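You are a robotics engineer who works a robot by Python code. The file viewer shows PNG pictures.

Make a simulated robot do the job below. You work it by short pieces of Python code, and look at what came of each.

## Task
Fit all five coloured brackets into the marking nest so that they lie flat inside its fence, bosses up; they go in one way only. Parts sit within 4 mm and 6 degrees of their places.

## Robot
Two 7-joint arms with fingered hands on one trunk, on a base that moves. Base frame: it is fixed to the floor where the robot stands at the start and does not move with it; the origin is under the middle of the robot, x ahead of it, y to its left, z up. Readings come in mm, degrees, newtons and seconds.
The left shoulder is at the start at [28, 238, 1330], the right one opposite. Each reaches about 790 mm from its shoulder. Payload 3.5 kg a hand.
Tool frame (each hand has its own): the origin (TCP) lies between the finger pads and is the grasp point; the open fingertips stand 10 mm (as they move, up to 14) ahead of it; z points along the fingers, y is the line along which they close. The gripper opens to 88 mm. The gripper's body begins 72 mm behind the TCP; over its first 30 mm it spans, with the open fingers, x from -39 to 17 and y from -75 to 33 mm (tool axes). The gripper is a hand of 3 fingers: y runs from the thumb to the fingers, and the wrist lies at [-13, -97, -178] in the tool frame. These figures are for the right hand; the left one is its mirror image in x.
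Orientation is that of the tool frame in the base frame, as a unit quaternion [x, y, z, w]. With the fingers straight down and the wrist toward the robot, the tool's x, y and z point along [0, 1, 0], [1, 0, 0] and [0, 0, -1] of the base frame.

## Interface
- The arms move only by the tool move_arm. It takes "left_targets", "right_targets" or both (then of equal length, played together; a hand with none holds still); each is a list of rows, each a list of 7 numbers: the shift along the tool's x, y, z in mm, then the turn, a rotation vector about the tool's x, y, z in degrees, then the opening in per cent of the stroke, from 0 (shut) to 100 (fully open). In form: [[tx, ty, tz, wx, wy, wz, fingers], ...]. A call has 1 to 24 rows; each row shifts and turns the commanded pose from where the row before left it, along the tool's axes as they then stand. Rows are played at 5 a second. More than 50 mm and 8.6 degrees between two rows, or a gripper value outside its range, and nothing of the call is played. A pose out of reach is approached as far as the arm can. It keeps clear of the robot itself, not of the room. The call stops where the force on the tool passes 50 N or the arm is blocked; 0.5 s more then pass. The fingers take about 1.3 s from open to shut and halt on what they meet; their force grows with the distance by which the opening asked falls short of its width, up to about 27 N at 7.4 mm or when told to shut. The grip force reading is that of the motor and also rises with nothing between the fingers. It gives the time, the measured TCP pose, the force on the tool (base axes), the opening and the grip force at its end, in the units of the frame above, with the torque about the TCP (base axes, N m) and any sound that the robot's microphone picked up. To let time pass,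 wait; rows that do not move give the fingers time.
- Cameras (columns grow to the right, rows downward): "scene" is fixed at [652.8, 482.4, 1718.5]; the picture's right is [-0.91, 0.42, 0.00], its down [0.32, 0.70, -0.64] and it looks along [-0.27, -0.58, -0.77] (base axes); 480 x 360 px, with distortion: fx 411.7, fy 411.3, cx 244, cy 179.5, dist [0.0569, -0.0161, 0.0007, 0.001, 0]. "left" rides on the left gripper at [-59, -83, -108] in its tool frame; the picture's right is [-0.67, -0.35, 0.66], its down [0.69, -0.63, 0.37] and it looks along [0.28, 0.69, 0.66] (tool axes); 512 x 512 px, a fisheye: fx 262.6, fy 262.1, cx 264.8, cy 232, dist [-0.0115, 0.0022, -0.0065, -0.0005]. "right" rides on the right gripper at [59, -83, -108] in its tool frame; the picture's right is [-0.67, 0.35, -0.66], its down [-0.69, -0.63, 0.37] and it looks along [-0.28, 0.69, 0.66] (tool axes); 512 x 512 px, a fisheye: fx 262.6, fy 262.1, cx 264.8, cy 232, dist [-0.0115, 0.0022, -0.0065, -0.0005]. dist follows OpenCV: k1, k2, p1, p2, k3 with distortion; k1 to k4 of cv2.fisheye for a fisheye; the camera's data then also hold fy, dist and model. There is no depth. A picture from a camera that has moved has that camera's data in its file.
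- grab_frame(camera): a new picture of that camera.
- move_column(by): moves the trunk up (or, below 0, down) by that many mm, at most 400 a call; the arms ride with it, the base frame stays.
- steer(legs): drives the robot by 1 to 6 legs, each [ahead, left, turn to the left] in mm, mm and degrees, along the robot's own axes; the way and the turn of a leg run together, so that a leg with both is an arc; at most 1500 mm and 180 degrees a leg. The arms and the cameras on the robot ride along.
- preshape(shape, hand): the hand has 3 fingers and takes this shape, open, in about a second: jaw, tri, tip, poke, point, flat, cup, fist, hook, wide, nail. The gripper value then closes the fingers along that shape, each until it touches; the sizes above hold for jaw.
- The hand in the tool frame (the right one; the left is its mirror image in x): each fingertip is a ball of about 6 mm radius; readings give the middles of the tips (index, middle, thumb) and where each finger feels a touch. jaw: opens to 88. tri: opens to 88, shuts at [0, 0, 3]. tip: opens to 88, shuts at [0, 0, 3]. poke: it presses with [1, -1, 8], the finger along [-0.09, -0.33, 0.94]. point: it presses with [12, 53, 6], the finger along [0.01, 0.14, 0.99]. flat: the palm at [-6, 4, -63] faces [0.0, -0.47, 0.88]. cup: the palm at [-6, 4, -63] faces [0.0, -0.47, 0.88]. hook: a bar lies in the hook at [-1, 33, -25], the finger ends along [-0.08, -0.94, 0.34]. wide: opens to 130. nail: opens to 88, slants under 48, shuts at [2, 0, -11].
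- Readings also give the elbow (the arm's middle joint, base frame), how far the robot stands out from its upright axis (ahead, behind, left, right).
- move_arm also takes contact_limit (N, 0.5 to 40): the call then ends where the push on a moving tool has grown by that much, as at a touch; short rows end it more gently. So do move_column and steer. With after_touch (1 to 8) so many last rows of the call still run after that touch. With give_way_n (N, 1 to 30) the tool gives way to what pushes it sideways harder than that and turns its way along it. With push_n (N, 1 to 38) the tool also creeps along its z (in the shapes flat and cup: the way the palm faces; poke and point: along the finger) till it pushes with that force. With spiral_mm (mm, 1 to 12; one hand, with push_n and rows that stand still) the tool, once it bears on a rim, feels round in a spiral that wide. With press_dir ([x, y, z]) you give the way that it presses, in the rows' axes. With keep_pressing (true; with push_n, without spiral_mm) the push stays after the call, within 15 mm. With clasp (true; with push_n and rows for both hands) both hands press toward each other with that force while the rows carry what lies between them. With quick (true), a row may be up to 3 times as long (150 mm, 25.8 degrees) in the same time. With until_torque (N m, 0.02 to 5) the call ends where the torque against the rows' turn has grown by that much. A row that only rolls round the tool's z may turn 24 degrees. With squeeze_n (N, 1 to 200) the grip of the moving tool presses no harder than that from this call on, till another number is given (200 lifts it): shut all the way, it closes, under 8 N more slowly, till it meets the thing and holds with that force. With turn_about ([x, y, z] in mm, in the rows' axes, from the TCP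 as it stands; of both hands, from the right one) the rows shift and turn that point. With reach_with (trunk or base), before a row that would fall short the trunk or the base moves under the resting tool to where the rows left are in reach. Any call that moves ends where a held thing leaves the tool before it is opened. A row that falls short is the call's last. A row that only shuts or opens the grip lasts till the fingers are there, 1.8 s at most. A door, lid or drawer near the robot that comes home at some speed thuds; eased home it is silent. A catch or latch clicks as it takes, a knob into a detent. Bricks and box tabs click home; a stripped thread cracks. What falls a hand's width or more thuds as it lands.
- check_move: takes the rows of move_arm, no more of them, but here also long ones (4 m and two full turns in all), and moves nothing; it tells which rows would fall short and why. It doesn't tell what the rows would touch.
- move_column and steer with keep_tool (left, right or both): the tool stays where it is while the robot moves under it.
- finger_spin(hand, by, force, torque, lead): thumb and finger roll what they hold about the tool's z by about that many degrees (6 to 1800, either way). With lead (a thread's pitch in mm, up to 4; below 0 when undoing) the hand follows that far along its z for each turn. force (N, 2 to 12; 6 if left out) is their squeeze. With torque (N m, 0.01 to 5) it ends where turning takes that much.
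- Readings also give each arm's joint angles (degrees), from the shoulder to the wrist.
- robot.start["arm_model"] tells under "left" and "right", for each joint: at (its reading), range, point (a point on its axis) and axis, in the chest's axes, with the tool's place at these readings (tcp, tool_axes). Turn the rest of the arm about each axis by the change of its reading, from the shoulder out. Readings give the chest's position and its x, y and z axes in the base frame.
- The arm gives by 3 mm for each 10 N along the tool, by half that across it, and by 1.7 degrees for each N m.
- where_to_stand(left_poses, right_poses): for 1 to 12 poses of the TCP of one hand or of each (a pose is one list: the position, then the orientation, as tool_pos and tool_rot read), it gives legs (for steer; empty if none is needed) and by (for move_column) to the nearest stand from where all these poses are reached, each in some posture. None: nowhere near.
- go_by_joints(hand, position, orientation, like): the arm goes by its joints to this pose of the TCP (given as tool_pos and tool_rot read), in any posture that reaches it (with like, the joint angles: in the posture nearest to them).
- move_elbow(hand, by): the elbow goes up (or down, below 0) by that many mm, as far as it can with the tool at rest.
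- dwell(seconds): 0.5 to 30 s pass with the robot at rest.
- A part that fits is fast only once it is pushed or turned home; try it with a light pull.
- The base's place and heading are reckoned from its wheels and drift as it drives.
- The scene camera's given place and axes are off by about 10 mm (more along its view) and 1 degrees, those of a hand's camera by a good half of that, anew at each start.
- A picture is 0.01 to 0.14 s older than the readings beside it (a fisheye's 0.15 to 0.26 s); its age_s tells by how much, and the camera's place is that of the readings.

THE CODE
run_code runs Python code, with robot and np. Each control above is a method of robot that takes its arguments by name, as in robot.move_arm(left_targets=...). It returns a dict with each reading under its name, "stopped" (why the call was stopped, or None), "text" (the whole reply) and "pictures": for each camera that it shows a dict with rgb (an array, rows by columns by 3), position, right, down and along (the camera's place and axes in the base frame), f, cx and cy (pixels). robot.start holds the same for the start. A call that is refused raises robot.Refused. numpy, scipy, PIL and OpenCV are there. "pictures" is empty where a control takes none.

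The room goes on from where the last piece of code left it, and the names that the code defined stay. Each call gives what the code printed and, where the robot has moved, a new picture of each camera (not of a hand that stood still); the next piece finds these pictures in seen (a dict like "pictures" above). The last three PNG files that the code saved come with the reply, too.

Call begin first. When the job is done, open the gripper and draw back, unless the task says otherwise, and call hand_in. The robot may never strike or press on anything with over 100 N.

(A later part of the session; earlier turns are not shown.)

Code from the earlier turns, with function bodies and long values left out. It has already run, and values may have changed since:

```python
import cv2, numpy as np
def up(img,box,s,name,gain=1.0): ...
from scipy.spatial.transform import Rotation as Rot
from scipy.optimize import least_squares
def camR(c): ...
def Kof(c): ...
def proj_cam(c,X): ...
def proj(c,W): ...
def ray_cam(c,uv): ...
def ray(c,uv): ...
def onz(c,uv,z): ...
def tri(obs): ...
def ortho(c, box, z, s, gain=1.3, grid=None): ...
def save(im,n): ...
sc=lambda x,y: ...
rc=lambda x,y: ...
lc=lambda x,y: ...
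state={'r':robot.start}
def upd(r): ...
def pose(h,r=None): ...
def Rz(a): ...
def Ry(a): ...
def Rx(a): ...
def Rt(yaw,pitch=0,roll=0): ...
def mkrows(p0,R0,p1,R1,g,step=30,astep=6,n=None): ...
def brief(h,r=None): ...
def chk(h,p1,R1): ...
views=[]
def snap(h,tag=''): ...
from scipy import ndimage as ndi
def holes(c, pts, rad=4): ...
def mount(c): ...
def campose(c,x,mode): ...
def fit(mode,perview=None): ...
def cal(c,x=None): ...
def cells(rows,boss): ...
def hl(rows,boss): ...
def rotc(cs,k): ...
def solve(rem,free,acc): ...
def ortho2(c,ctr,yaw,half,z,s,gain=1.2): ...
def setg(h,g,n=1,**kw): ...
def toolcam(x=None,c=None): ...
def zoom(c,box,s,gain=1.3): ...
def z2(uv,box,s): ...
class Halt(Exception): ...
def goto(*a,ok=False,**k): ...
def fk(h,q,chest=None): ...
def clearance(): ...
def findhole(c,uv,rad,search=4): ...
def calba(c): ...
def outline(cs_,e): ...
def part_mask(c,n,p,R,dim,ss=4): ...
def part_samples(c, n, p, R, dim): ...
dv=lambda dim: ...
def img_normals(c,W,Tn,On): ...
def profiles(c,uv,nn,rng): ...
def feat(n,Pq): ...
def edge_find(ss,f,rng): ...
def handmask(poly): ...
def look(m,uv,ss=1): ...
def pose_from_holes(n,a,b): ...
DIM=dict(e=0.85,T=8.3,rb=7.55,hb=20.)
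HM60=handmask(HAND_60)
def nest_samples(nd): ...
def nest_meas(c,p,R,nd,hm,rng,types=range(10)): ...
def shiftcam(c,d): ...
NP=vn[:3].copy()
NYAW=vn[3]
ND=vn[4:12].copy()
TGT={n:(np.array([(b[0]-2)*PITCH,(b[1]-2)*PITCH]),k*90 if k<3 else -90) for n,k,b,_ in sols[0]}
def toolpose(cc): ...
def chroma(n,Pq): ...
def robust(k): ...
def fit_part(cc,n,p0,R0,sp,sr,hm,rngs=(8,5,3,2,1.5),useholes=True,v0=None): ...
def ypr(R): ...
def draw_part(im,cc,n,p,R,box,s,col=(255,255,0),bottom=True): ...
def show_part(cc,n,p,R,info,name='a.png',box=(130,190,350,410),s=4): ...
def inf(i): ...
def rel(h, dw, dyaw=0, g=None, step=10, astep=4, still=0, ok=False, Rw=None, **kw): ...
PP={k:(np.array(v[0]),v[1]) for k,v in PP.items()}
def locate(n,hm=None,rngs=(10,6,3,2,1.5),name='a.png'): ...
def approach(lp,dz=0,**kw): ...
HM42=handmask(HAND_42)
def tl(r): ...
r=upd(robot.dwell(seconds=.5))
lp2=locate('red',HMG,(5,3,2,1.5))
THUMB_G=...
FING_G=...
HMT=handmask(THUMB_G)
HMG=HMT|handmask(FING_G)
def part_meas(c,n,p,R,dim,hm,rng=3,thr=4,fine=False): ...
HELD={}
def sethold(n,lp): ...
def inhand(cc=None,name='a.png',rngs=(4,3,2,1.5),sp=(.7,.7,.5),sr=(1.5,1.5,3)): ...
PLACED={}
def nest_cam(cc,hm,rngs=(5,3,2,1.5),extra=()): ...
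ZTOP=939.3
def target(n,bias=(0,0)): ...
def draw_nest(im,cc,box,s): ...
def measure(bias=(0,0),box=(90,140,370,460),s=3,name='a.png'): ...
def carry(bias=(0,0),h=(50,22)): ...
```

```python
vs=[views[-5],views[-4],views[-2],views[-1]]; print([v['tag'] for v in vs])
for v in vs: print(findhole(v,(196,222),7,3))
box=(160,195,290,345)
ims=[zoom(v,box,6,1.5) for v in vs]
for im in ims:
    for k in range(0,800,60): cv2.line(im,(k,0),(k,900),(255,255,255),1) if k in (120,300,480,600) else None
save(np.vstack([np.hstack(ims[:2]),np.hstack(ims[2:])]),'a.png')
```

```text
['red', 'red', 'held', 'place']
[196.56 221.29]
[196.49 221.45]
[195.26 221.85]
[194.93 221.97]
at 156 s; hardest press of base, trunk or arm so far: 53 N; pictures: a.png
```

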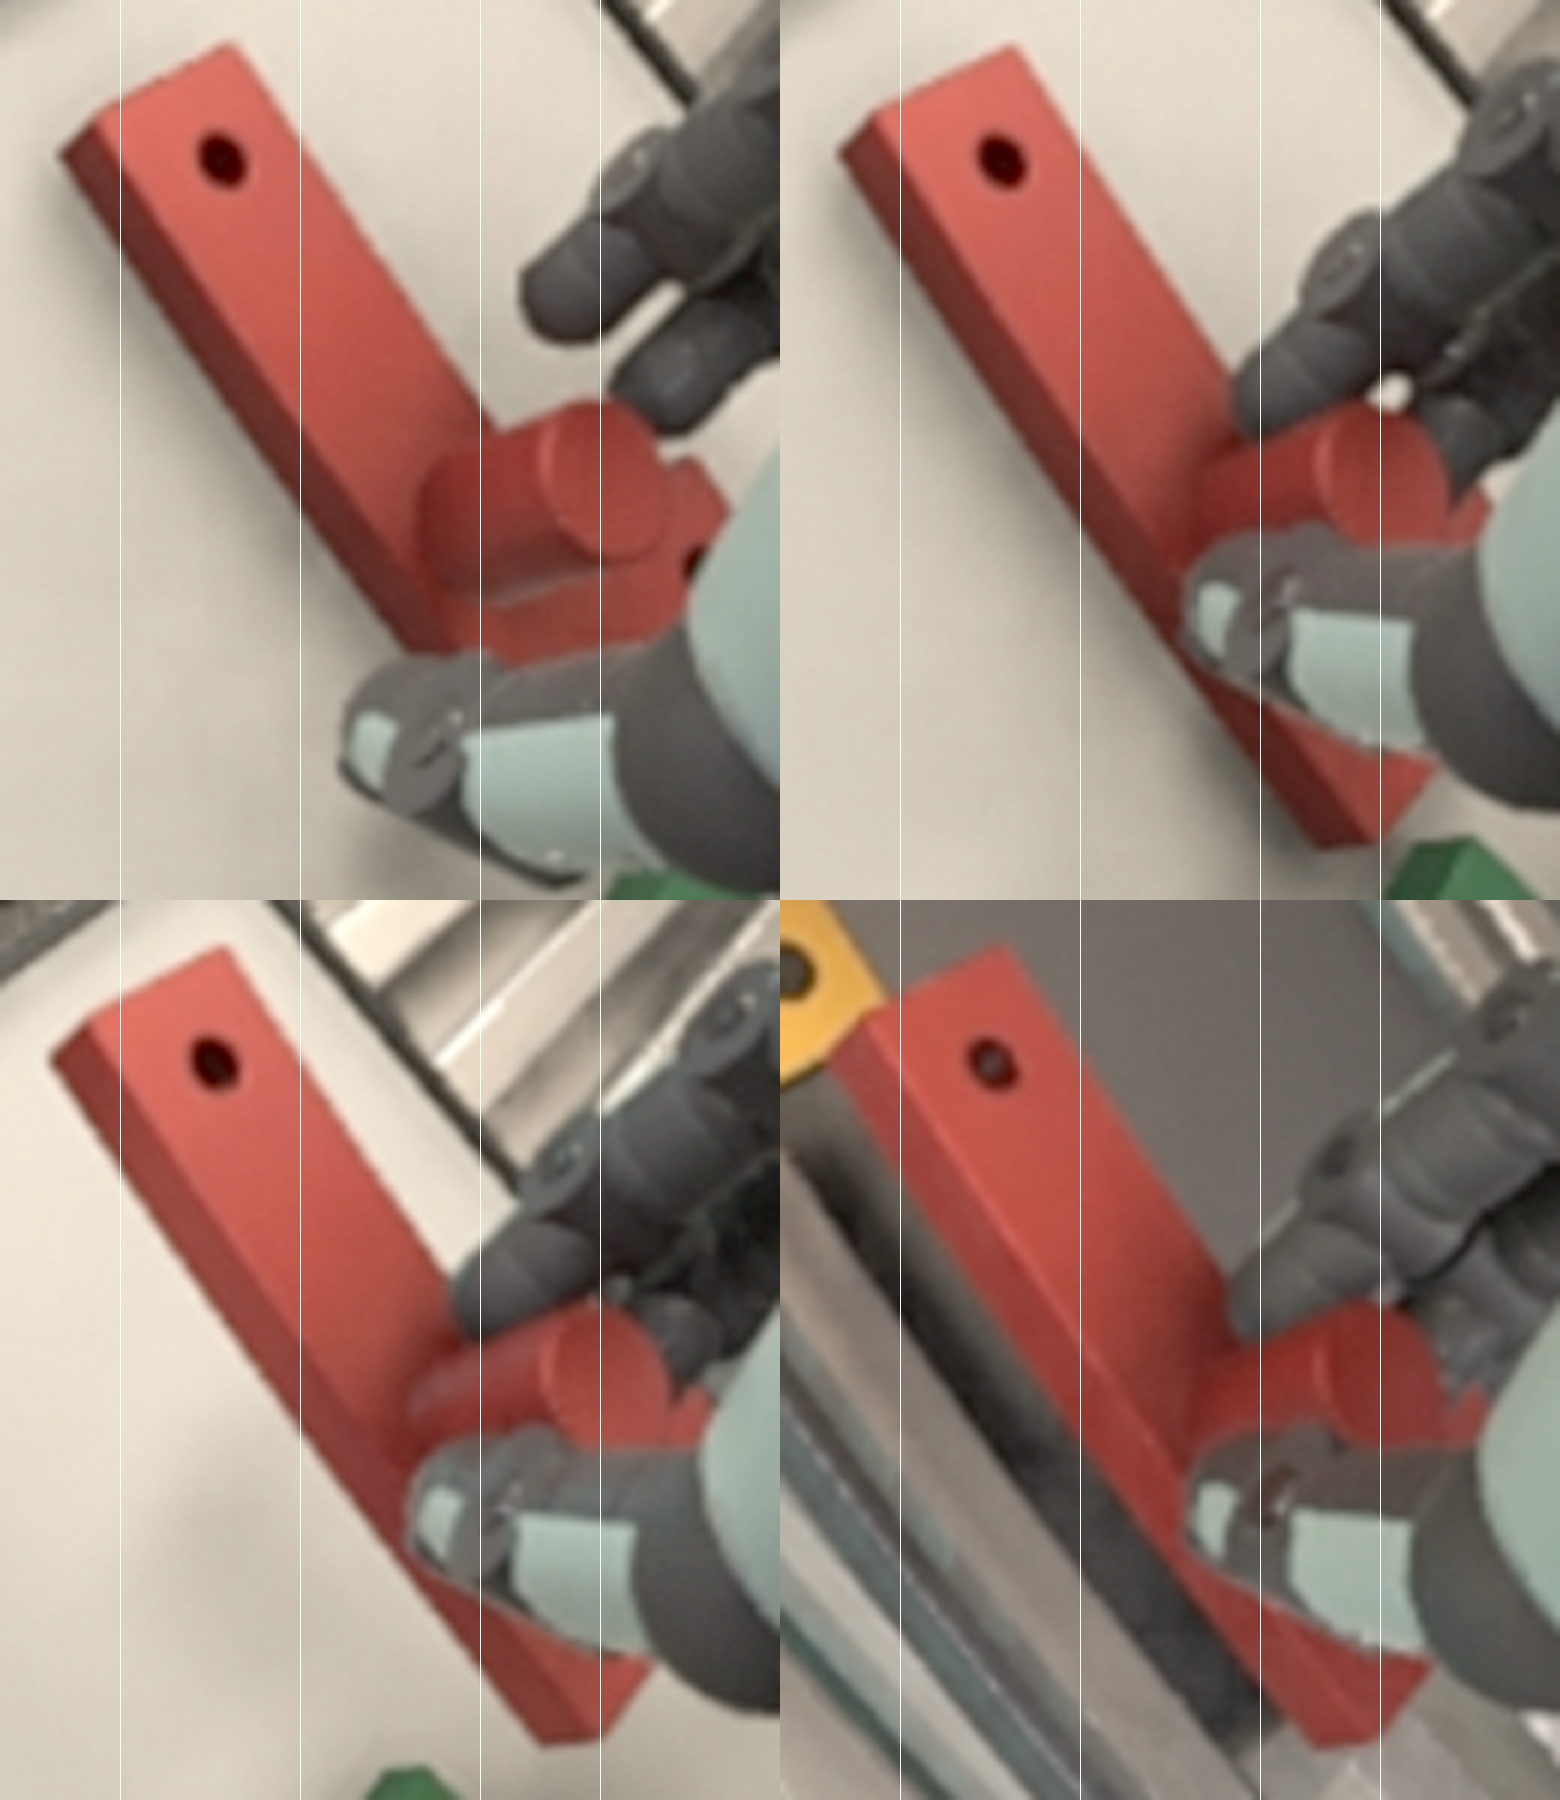

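```python
def rim_meas(c,n,p,R,dim,hm,rng=3):
    cp=R.T@(c['position']-p); a0=np.arctan2(cp[1],cp[0]); a=a0+np.radians(np.linspace(-55,55,12))
    u=np.c_[np.cos(a),np.sin(a),0*a]; B=u*(dim['rb']-.35)+[0,0,dim['hb']-.35]
    uv,nn=img_normals(c,B@R.T+p,np.c_[-u[:,1],u[:,0],0*a]@R.T,u@R.T)
    ss,Pq=profiles(c,uv,nn,rng); d2=-ndi.gaussian_filter1d(Pq.mean(2),3,axis=1,order=2)*16
    d3=np.where(np.abs(ss)[None]<=rng,d2,-1e9); j=d3.argmax(1); k=(d3.max(1)>1.2)&(np.abs(ss[j])<rng)&~look(hm,uv)
    return B[k],(uv+nn*ss[j][:,None])[k],nn[k]
def part_meas(c,n,p,R,dim,hm,rng=3,thr=4,fine=False):
    B,Dm,Tn,On=part_samples(c,n,p,R,dim); isb=Dm[:,3,2]>0; B=B+np.einsum('k,nkj->nj',dv(dim),Dm); W=B@R.T+p
    uv,nn=img_normals(c,W,Tn@R.T,On@R.T); m=part_mask(c,n,p,R,dim)
    occ=look(hm,uv)|look(hm,uv+nn*2)
    if hm is HMG and n!='black': occ=np.where(isb&(B[:,2]>14),look(HMT,uv)|look(HMT,uv+nn*2),occ)
    keep=(look(m,uv+nn*1,4)==0)&(look(m,uv+nn*3,4)==0)&~occ
    B,uv,nn=B[keep],uv[keep],nn[keep]
    if len(B)==0: return B,uv,nn
    ss,Pq=profiles(c,uv,nn,rng+1.5); o,g=edge_find(ss,chroma(n,Pq),rng)
    k=g>thr
    if fine:
        i=np.arange(len(o)); jj=lambda x:np.clip(np.round((x-ss[0])*4).astype(int),0,len(ss)-1)
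        dcol=Pq[i,jj(o-2.5)]-Pq[i,jj(o+2.5)]; dcol/=np.linalg.norm(dcol,axis=1)[:,None]+1e-6
        G=-ndi.gaussian_filter1d((Pq*dcol[:,None,:]).sum(2),2.0,axis=1,order=1)*4
        G2=np.where(np.abs(ss[None]-o[:,None])<=1.75,G,-1e9); j=np.clip(G2.argmax(1),1,len(ss)-2)
        a,b,cc=G[i,j-1],G[i,j],G[i,j+1]; k&=(b>=a)&(b>=cc)
        o=ss[j]+.25*np.clip(.5*(a-cc)/np.minimum(a-2*b+cc,-1e-6),-1,1)
    B,uv,nn=B[k],(uv+nn*o[:,None])[k],nn[k]
    if fine and USE_RIM:
        b2,u2,n2=rim_meas(c,n,p,R,dim,HMT if hm is HMG else hm,3)
        B,uv,nn=np.vstack([B,b2]),np.vstack([uv,u2]),np.vstack([nn,n2])
    return B,uv,nn
USE_RIM=False
v975,v949=views[-6],views[-5]
for v,hm in ((v975,HM60),(v949,HM42)):
    cc=cal(v)
    for n in ('red','green','blue'):
        p,R,i=fit_part(cc,n,PP[n][0],Rz(PP[n][1]),[6,6,.8],[.2,.2,4],hm)
        out=[]
        for hb in (20,21):
            B,uv,nn=rim_meas(cc,n,p,R,dict(DIM,hb=hb),hm); out.append((len(B),np.median(((proj(cc,B@R.T+p)-uv)*nn).sum(1)).round(2) if len(B) else None))
        print(n,p,ypr(R),inf(i),out)
```

```text
red [459.48 -68.23 935.18] [-12.97   0.01  -0.  ] {'n': 102, 'med': 0.14, 'inl': 1.0, 'holes': [[-0.4, -0.0]], 'v': [0.55, -1.57, 0.98, -0.0, 0.01, -0.13]} [(11, np.float64(1.0)), (12, np.float64(0.25))]
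green [ 506.01 -111.75  935.95] [-4.16 -0.05  0.02] {'n': 109, 'med': 0.31, 'inl': 0.83, 'holes': [[-0.2, -0.1]], 'v': [-0.16, -1.54, 1.75, 0.01, -0.05, 0.68]} [(12, np.float64(0.75)), (12, np.float64(-0.25))]
blue [ 442.45 -181.93  935.53] [ 8.38 -0.04  0.02] {'n': 74, 'med': 0.13, 'inl': 0.99, 'holes': [[0.4, 0.0]], 'v': [1.04, -1.04, 1.33, 0.02, -0.04, 0.27]} [(12, np.float64(0.5)), (12, np.float64(-0.25))]
red [459.89 -67.76 935.21] [-13.     0.03   0.03] {'n': 83, 'med': 0.13, 'inl': 1.0, 'holes': [[-0.4, -0.0]], 'v': [0.97, -1.11, 1.01, 0.04, 0.02, -0.15]} [(12, np.float64(1.0)), (12, np.float64(-0.12))]
green [ 507.24 -111.05  935.63] [-4.38 -0.06  0.06] {'n': 97, 'med': 0.55, 'inl': 0.54, 'holes': [[0.1, 0.0], [-0.1, 0.0]], 'v': [1.07, -0.84, 1.43, 0.06, -0.07, 0.46]} [(12, np.float64(0.25)), (12, np.float64(-1.0))]
blue [ 443.89 -181.2   933.88] [ 8.18  0.01 -0.01] {'n': 66, 'med': 0.07, 'inl': 0.77, 'holes': [[1.2, 0.2]], 'v': [2.48, -0.31, -0.32, -0.02, 0.01, 0.06]} [(10, np.float64(0.87)), (10, np.float64(0.13))]
at 156 s; hardest press of base, trunk or arm so far: 53 N; pictures: none, as the robot has not moved
```

```python
_rim=rim_meas
def rim_meas(c,n,p,R,dim,hm,rng=3): return _rim(c,n,p,R,dict(dim,hb=20.8),hm,rng)
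DIM['hb']=20.4
USE_RIM=True
HELD['p']=HELD['p0'].copy(); HELD['R']=HELD['R0'].copy()
for v in (views[-4],views[-3],views[-2],views[-1]):
    p,R,cc,i=inhand(cal(v),'a.png' if v is views[-1] else 'b.png'); print('   ',ypr(Rt(0)@HELD['R']))
```

```text
held red in tool [ 0.17 -0.43 13.8 ] world [459.73 -69.22 935.29] [-14.22   0.25  -0.68] {'n': 93, 'med': 0.1, 'inl': 0.96, 'holes': [[-0.5, 0.1]], 'v': [0.07, -0.2, 0.37, -0.62, 0.39, 0.22]}
    [-105.47    0.26   -0.86]
 held red in tool [ 0.13 -0.65 13.79] world [457.84 -69.69 941.69] [-12.68   1.26  -1.23] {'n': 92, 'med': 0.12, 'inl': 0.96, 'holes': [[-0.5, 0.2]], 'v': [0.12, -0.42, 0.38, -0.8, 1.37, 1.86]}
    [-103.83    1.17   -1.26]
 held red in tool [ 0.19 -0.55 13.78] world [458.78 -69.42 985.84] [-12.57   1.11  -1.66] {'n': 93, 'med': 0.07, 'inl': 0.96, 'holes': [[-0.4, 0.3]], 'v': [0.06, -0.31, 0.39, -1.3, 1.48, 2.01]}
    [-103.69    1.17   -1.77]
 held red in tool [ 0.42 -1.17 13.89] world [367.24 203.04 960.36] [-99.07   1.2    0.26] {'n': 91, 'med': 0.18, 'inl': 0.93, 'holes': [[-0.5, 0.3]], 'v': [-0.95, 0.09, 0.28, 1.1, -0.52, 1.47]}
    [-104.21    1.21    0.17]
at 156 s; hardest press of base, trunk or arm so far: 53 N; pictures: b.png, a.png
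```

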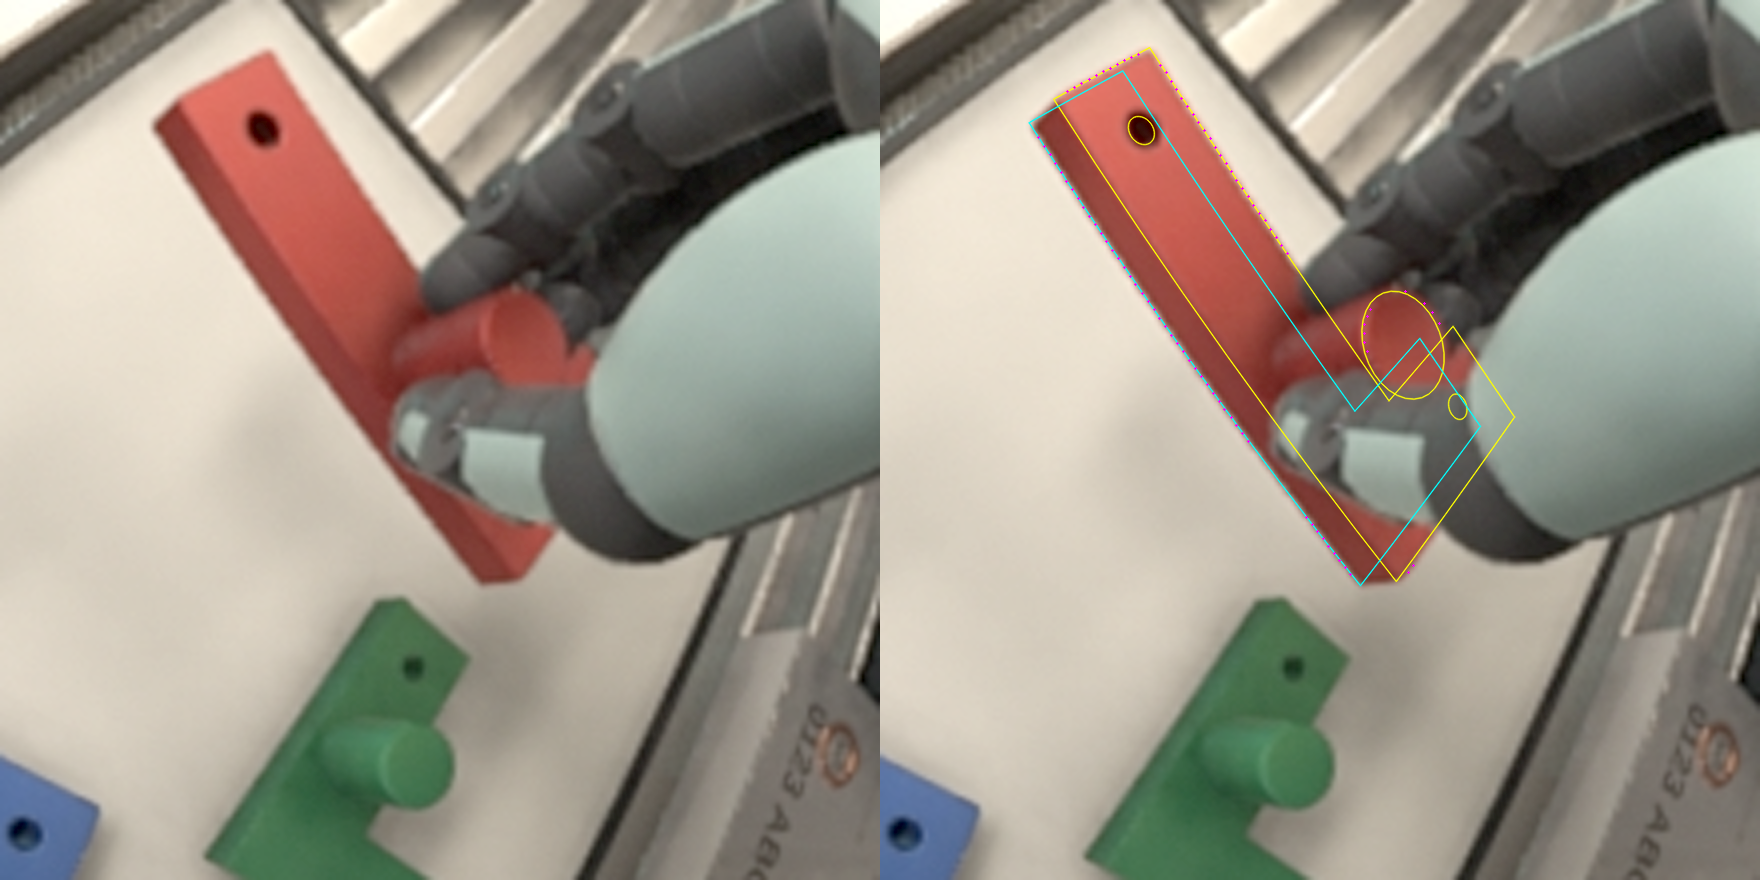

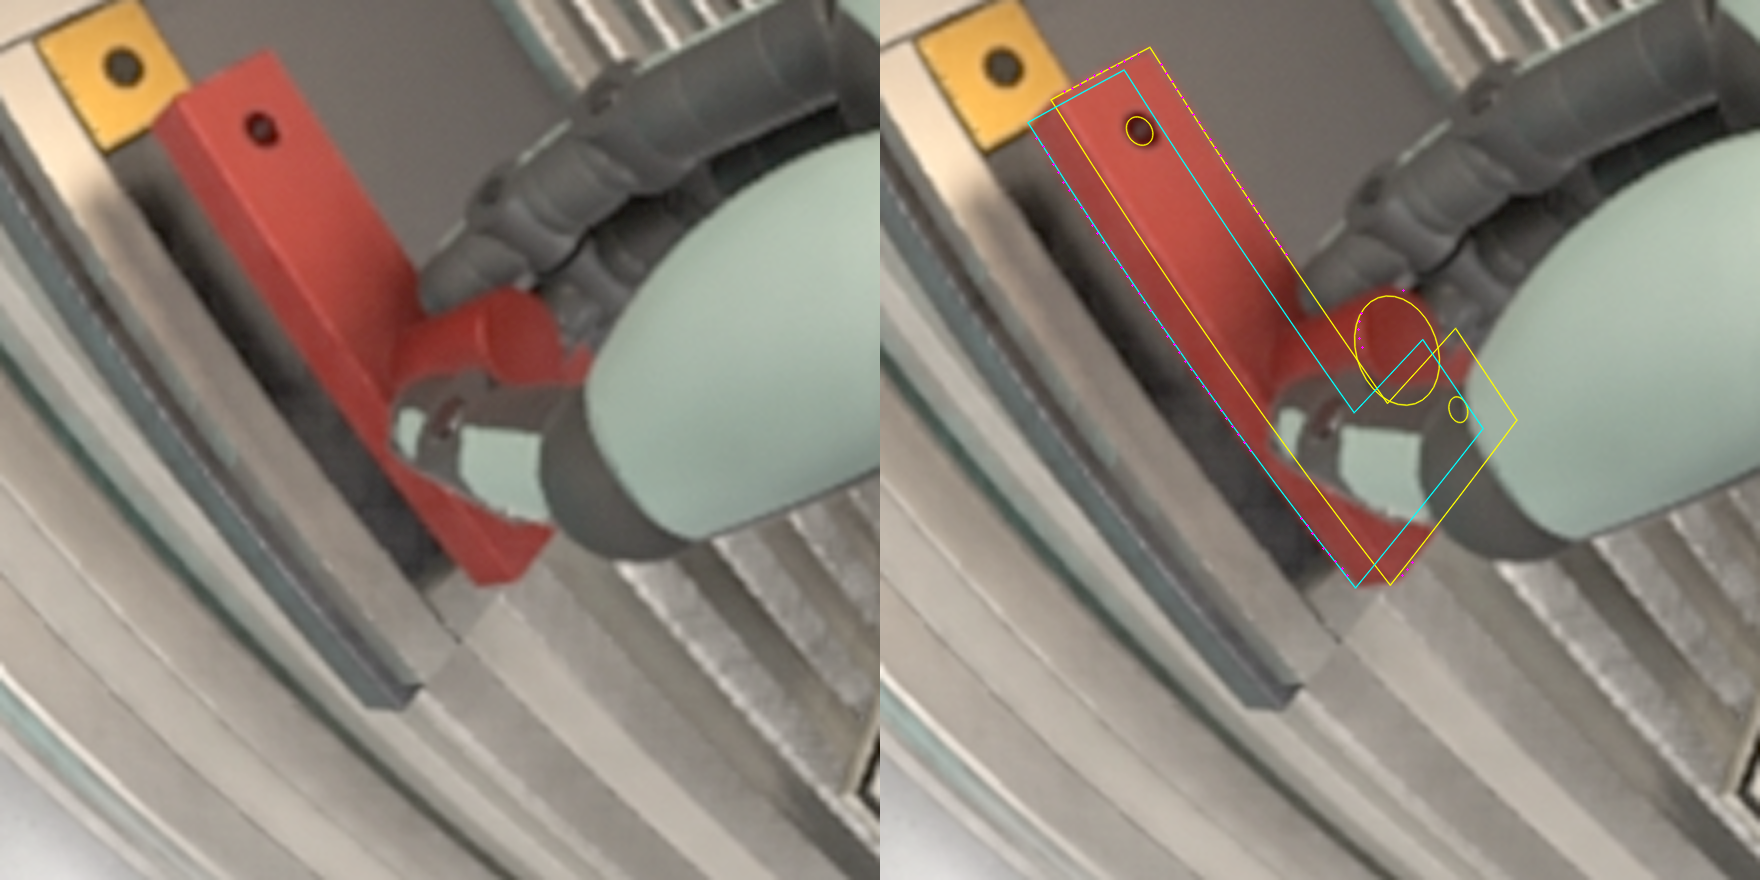

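```python
inhand(cal(views[-2]),None)
def fixhold(): HELD['p0']=HELD['p'].copy(); HELD['R0']=HELD['R'].copy(); HELD['tight']=True
_inhand=inhand
def inhand(cc=None,name='a.png',**k):
    if HELD.get('tight') and not k: k=dict(sp=(.25,.25,.2),sr=(.4,.4,1.))
    return _inhand(cc,name,**k)
fixhold()
def correct(m,h,level=0.,step=4,**kw):
    # turn about the part's boss, then shift it to h above its seat
    tp,tR=toolpose(m['c']); n=HELD['n']
    e=ypr(m['R']); Rgoal=Rot.from_euler('ZYX',[e[0]-m['ey'],e[1]*(1-level),e[2]*(1-level)],degrees=True).as_matrix()
    Rw=Rgoal@m['R'].T
    d=m['pt']+[0,0,h]-Rw@(m['p']-tp)-tp; print(' correct',d,-m['ey'])
    return rel('right',d,Rw=Rw,step=step,**kw)
m=measure(); correct(m,10,contact_limit=3); m=measure()
```

```text
held red in tool [ 0.22 -0.54 13.75] world [458.75 -69.42 985.87] [-12.69   0.92  -1.72] {'n': 95, 'med': 0.07, 'inl': 0.95, 'holes': [[-0.4, 0.2]], 'v': [0.02, -0.31, 0.42, -1.41, 1.32, 1.89]}
 held red in tool [ 0.4  -0.98 13.86] world [367.32 203.04 960.39] [-99.19   1.01  -1.61] {'n': 97, 'med': 0.35, 'inl': 0.89, 'holes': [[-0.3, 0.1]], 'v': [-0.45, 0.14, -0.1, 0.01, -0.13, -0.52]}
 nest fit d [-2.01 -0.4   0.77  0.07  0.06  0.09] {0: (26, -0.3), 1: (2, 1.1), 2: (40, -0.3), 3: (40, 0.0), 4: (50, -0.2), 5: (16, 0.2), 6: (7, 0.3), 8: (7, -0.2), 9: (7, 0.2)} pin [-0.24 -0.14]
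 ERR nest axes [-1.76 -1.05 21.97] yaw -0.11 tilt [ 1.08 -1.51] tool [366.47 202.4  975.13] reading [368.3 202.6 974.2]
 correct [  1.91   0.76 -11.97] 0.1052732408914494
 held red in tool [ 0.38 -0.91 13.88] world [368.88 201.61 949.18] [-99.37   0.98  -1.66] {'n': 75, 'med': 0.2, 'inl': 0.73, 'holes': [[-0.1, -0.1]], 'v': [-0.38, 0.13, -0.13, -0.08, -0.03, -0.79]}
 nest fit d [-2.35  0.18  0.64  0.03  0.05  0.1 ] {0: (25, -0.3), 2: (40, -0.1), 3: (40, -0.0), 4: (51, 0.0), 5: (17, 0.1), 6: (2, 0.2), 8: (7, -0.5), 9: (7, 0.2)} pin [-0.36 -0.14]
 ERR nest axes [-0.5  -1.74 10.59] yaw -0.32 tilt [ 1.05 -1.59] tool [367.54 201.51 963.77] reading [371.3 201.1 963.3]
at 158 s; hardest press of base, trunk or arm so far: 53 N; pictures: scene, right, a.png
```

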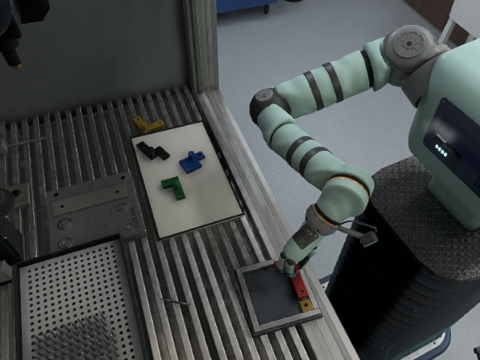

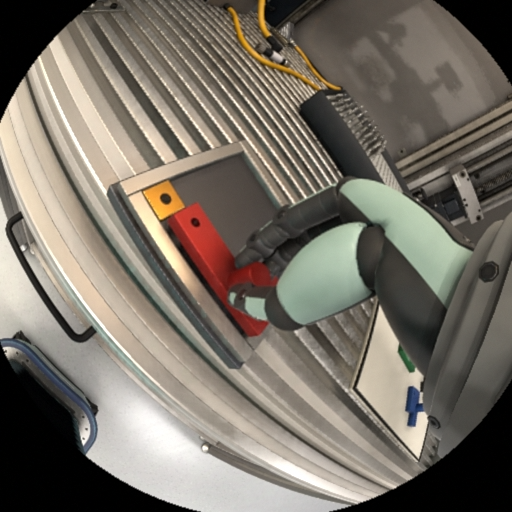

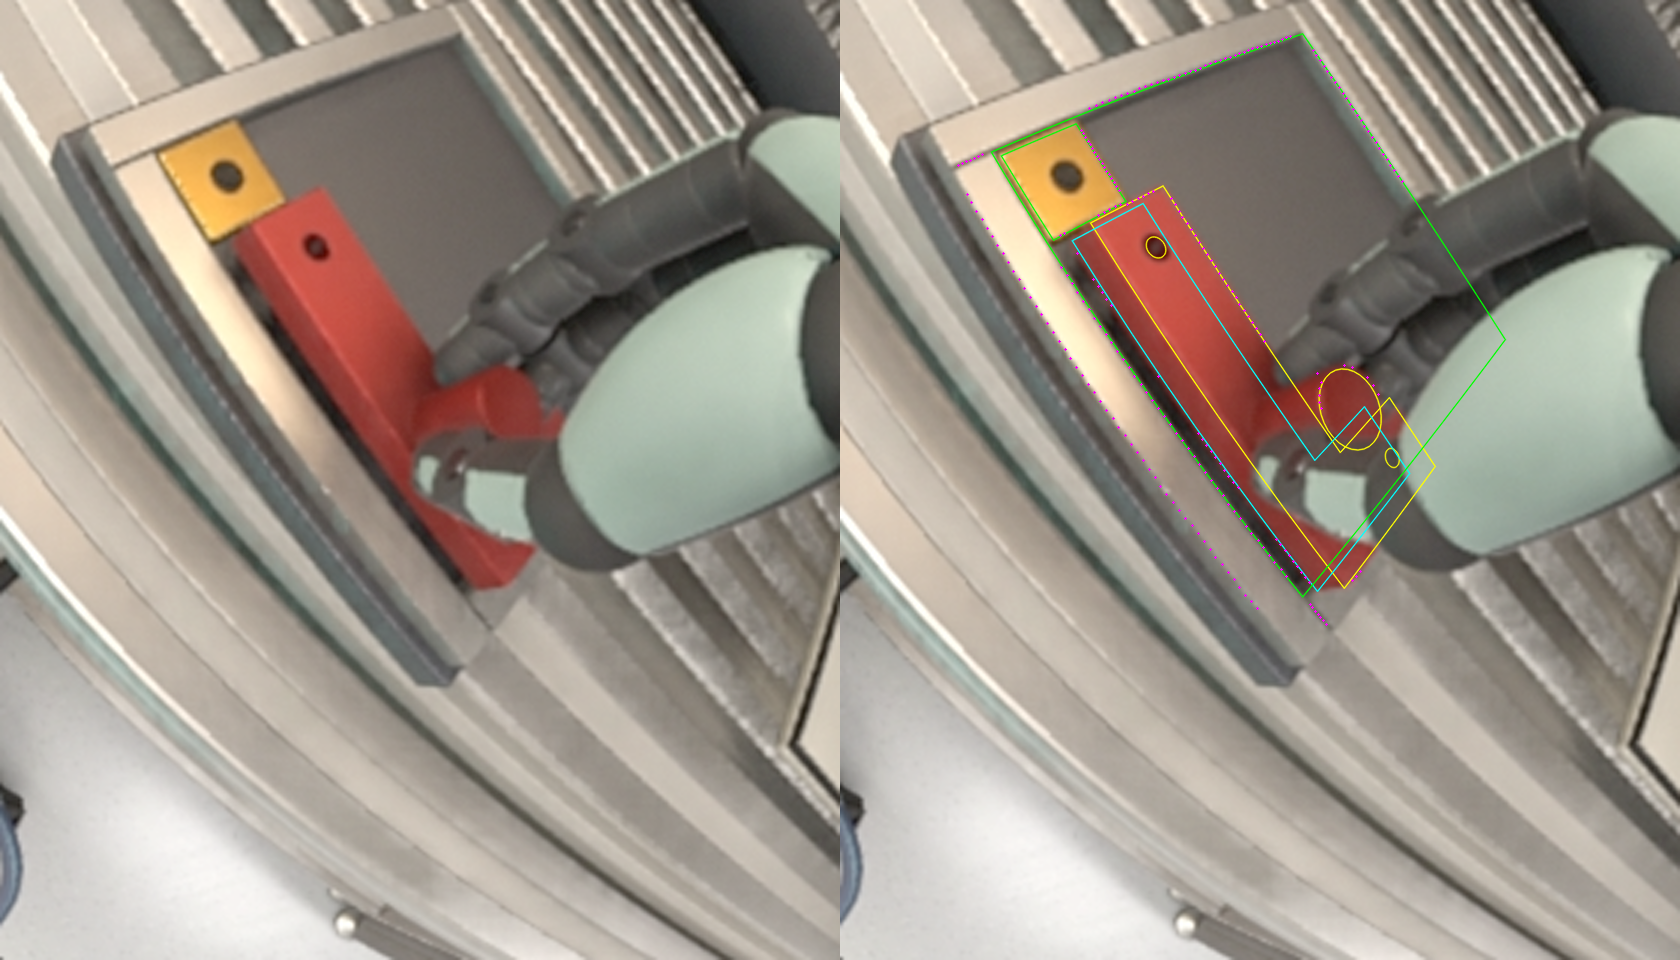

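```python
for it in range(4):
    correct(m,8.5,contact_limit=3); m=measure()
    if np.abs(m['e'][:2]).max()<.45 and abs(m['ey'])<.35: break
brief('right')
```

```text
correct [ 0.77  1.65 -2.09] 0.3152304725832664
 held red in tool [ 0.39 -0.89 13.88] world [367.49 202.66 948.07] [-99.     0.88  -1.78] {'n': 76, 'med': 0.26, 'inl': 0.78, 'holes': [[-0.1, -0.1]], 'v': [-0.36, 0.14, -0.12, -0.11, -0.01, -0.79]}
 nest fit d [-0.99  0.52  0.39  0.05  0.03 -0.  ] {0: (24, -0.3), 2: (40, -0.0), 3: (40, 0.0), 4: (51, -0.0), 5: (17, 0.0), 8: (7, -0.5), 9: (7, 0.3)} pin [-0.39  0.03]
 ERR nest axes [-0.74 -0.38  9.24] yaw 0.13 tilt [ 0.89 -1.73] tool [367.53 202.91 962.42] reading [369.5 202.5 962.5]
 correct [ 0.79  0.26 -0.74] -0.13296553918257814
 held red in tool [ 0.42 -0.93 13.88] world [370.13 203.56 947.28] [-98.81   0.82  -1.7 ] {'n': 84, 'med': 0.29, 'inl': 0.81, 'holes': [[-0.2, -0.0]], 'v': [-0.41, 0.16, -0.12, -0.05, -0.07, -0.7]}
 nest fit d [-2.43 -0.28  0.25 -0.02  0.03  0.09] {0: (24, -0.2), 2: (40, -0.1), 3: (40, 0.1), 4: (51, -0.0), 5: (17, 0.1), 8: (7, -0.3), 9: (7, 0.5)} pin [-0.42 -0.14]
 ERR nest axes [ 0.31 -0.19  8.25] yaw 0.21 tilt [ 0.86 -1.68] tool [368.65 202.94 961.43] reading [371.6 203.4 960.5]
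right t 159.9 pos [371.6 203.4 960.5] ypr [ 5.68  0.01 -0.16] F [0.0, 0.4, -0.5] M [0.01, -0.01, -0.03] w 9.4 gf 12.3 stop None
at 160 s; hardest press of base, trunk or arm so far: 53 N; pictures: scene, a.png
```

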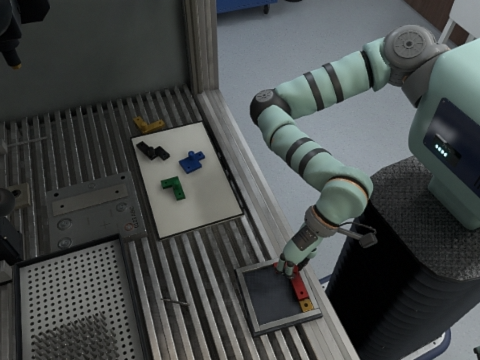

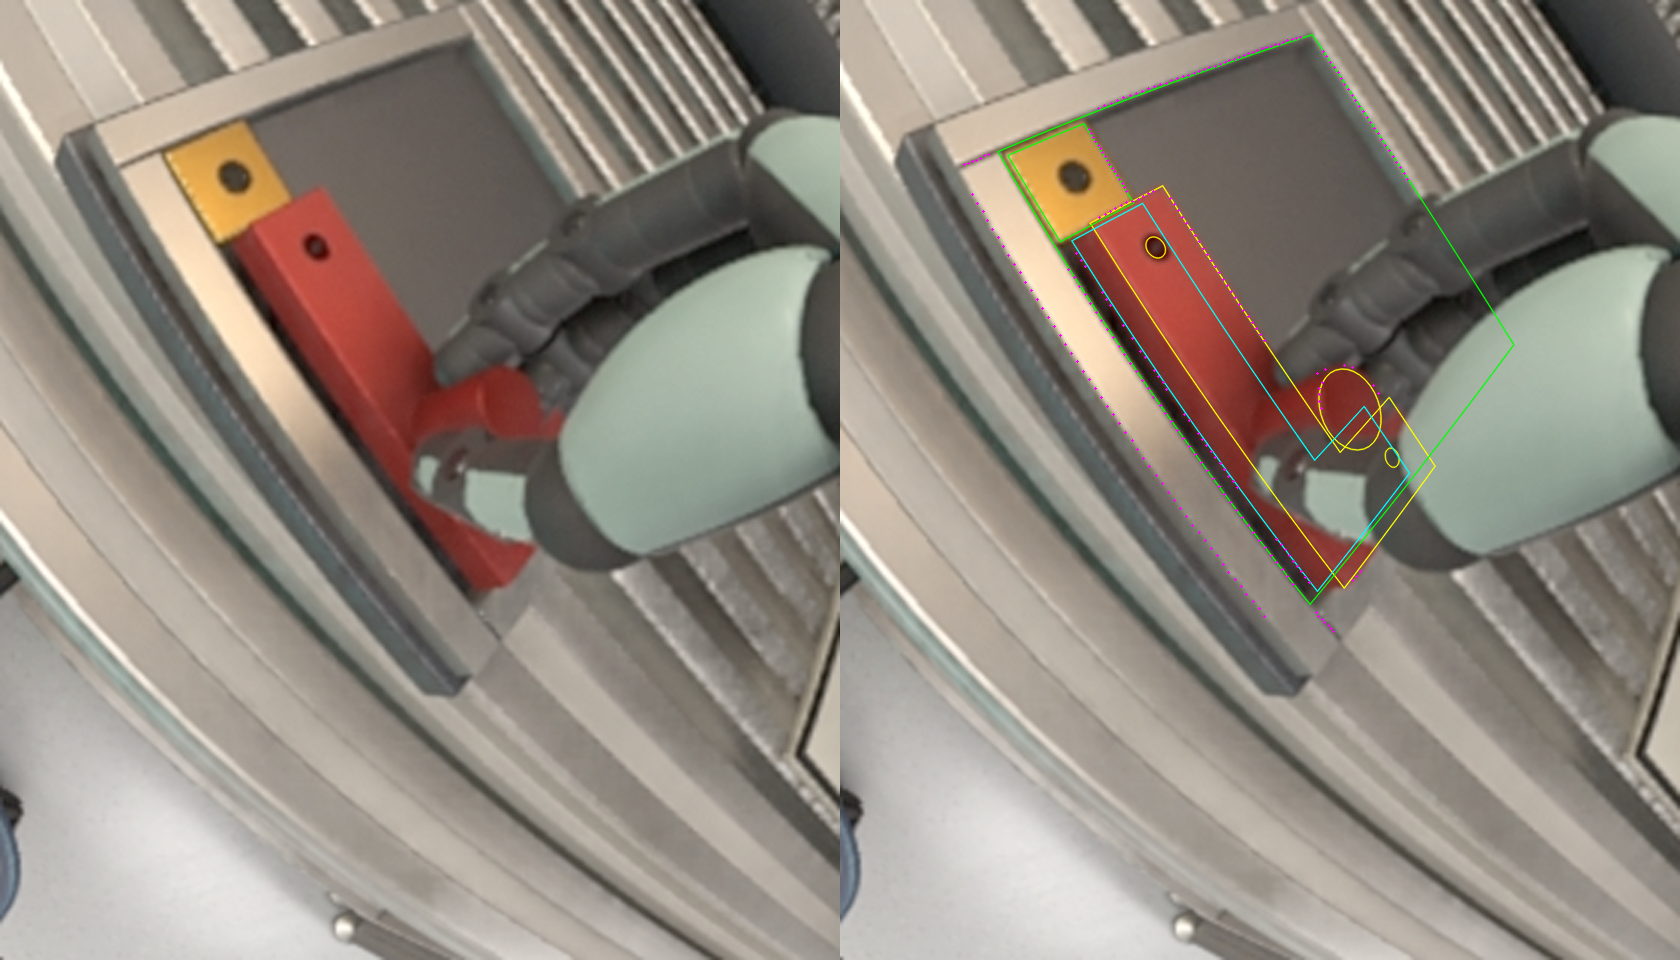

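```python
correct(m,4.5,step=1,contact_limit=2.5,ok=True); m=measure(name='b.png'); brief('right')
if not state['r']['stopped']:
    r=rel('right',[0,0,-8],step=.7,contact_limit=2.5,ok=True); m=measure(); brief('right'); tl(state['r'])
```

```text
correct [-0.28  0.23 -3.75] -0.2145679601303243
 held red in tool [ 0.4  -0.89 13.87] world [368.8  203.08 942.96] [-98.88   0.86  -1.82] {'n': 98, 'med': 1.0, 'inl': 0.41, 'holes': [[-0.1, -0.0]], 'v': [-0.36, 0.15, -0.12, -0.13, -0.03, -0.72]}
 nest fit d [-1.79  0.79  0.94  0.05  0.06 -0.03] {0: (23, -0.3), 3: (40, 0.1), 4: (51, 0.1), 5: (17, 0.1), 8: (7, -0.8), 9: (7, 0.5)} pin [-0.52 -0.13]
 ERR nest axes [-0.3   0.33  4.73] yaw 0.26 tilt [ 0.84 -1.75] tool [368.09 203.54 957.91] reading [370.4 204.1 956.3]
right t 161.6 pos [370.4 204.1 956.3] ypr [ 5.68  0.01 -0.16] F [0.5, -0.1, 0.0] M [-0.01, -0.03, 0.02] w 9.4 gf 12.6 stop None
right t 163.5 pos [371.  204.8 953.6] ypr [ 5.68 -0.08 -0.08] F [0.5, -0.1, 2.1] M [-0.03, -0.04, 0.0] w 9.5 gf 12.0 stop stopped in row 7 (right hand): the force on the tool changed by as much as was asked; the commanded pose now lies on the row's line, as far along as the tool got
 held red in tool [ 0.2  -0.25 13.66] world [369.63 204.12 939.8 ] [-98.58   0.9   -1.51] {'n': 97, 'med': 0.11, 'inl': 0.91, 'holes': [[0.1, -0.4]], 'v': [0.29, 0.01, 0.1, -0.09, -0.16, -0.41]}
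 nest fit d [-1.69  0.02  1.08  0.05  0.08 -0.04] {0: (23, -0.3), 3: (40, 0.1), 4: (51, 0.1), 5: (17, 0.1), 8: (7, -0.5), 9: (7, 0.5)} pin [-0.43 -0.09]
 ERR nest axes [0.62 0.71 1.75] yaw 0.56 tilt [ 0.86 -1.42] tool [368.36 203.93 954.72] reading [371.5 203.8 954.9]
right t 164.0 pos [371.5 203.8 954.9] ypr [ 5.68 -0.08 -0.08] F [-0.3, -0.8, 0.0] M [0.01, -0.02, 0.03] w 9.5 gf 12.1 stop None
['right_mean force: [-0.32, -0.43, 1.03]', 'right_gripper_width: 9.5', 'right_finger_force: 12.1', 'right_fingertips: [[8.2, 9.2, 2.5], [-6.6, 9.2, 2.9], [1.2, -12.0, 1.9]]', 'right_touch: [[5.4, 5.2, 2.4], [-4.2, 6.7, 3.7], [-0.4, -8.4, 2.9]]']
at 164 s; hardest press of base, trunk or arm so far: 53 N; pictures: scene, right, b.png, a.png
```

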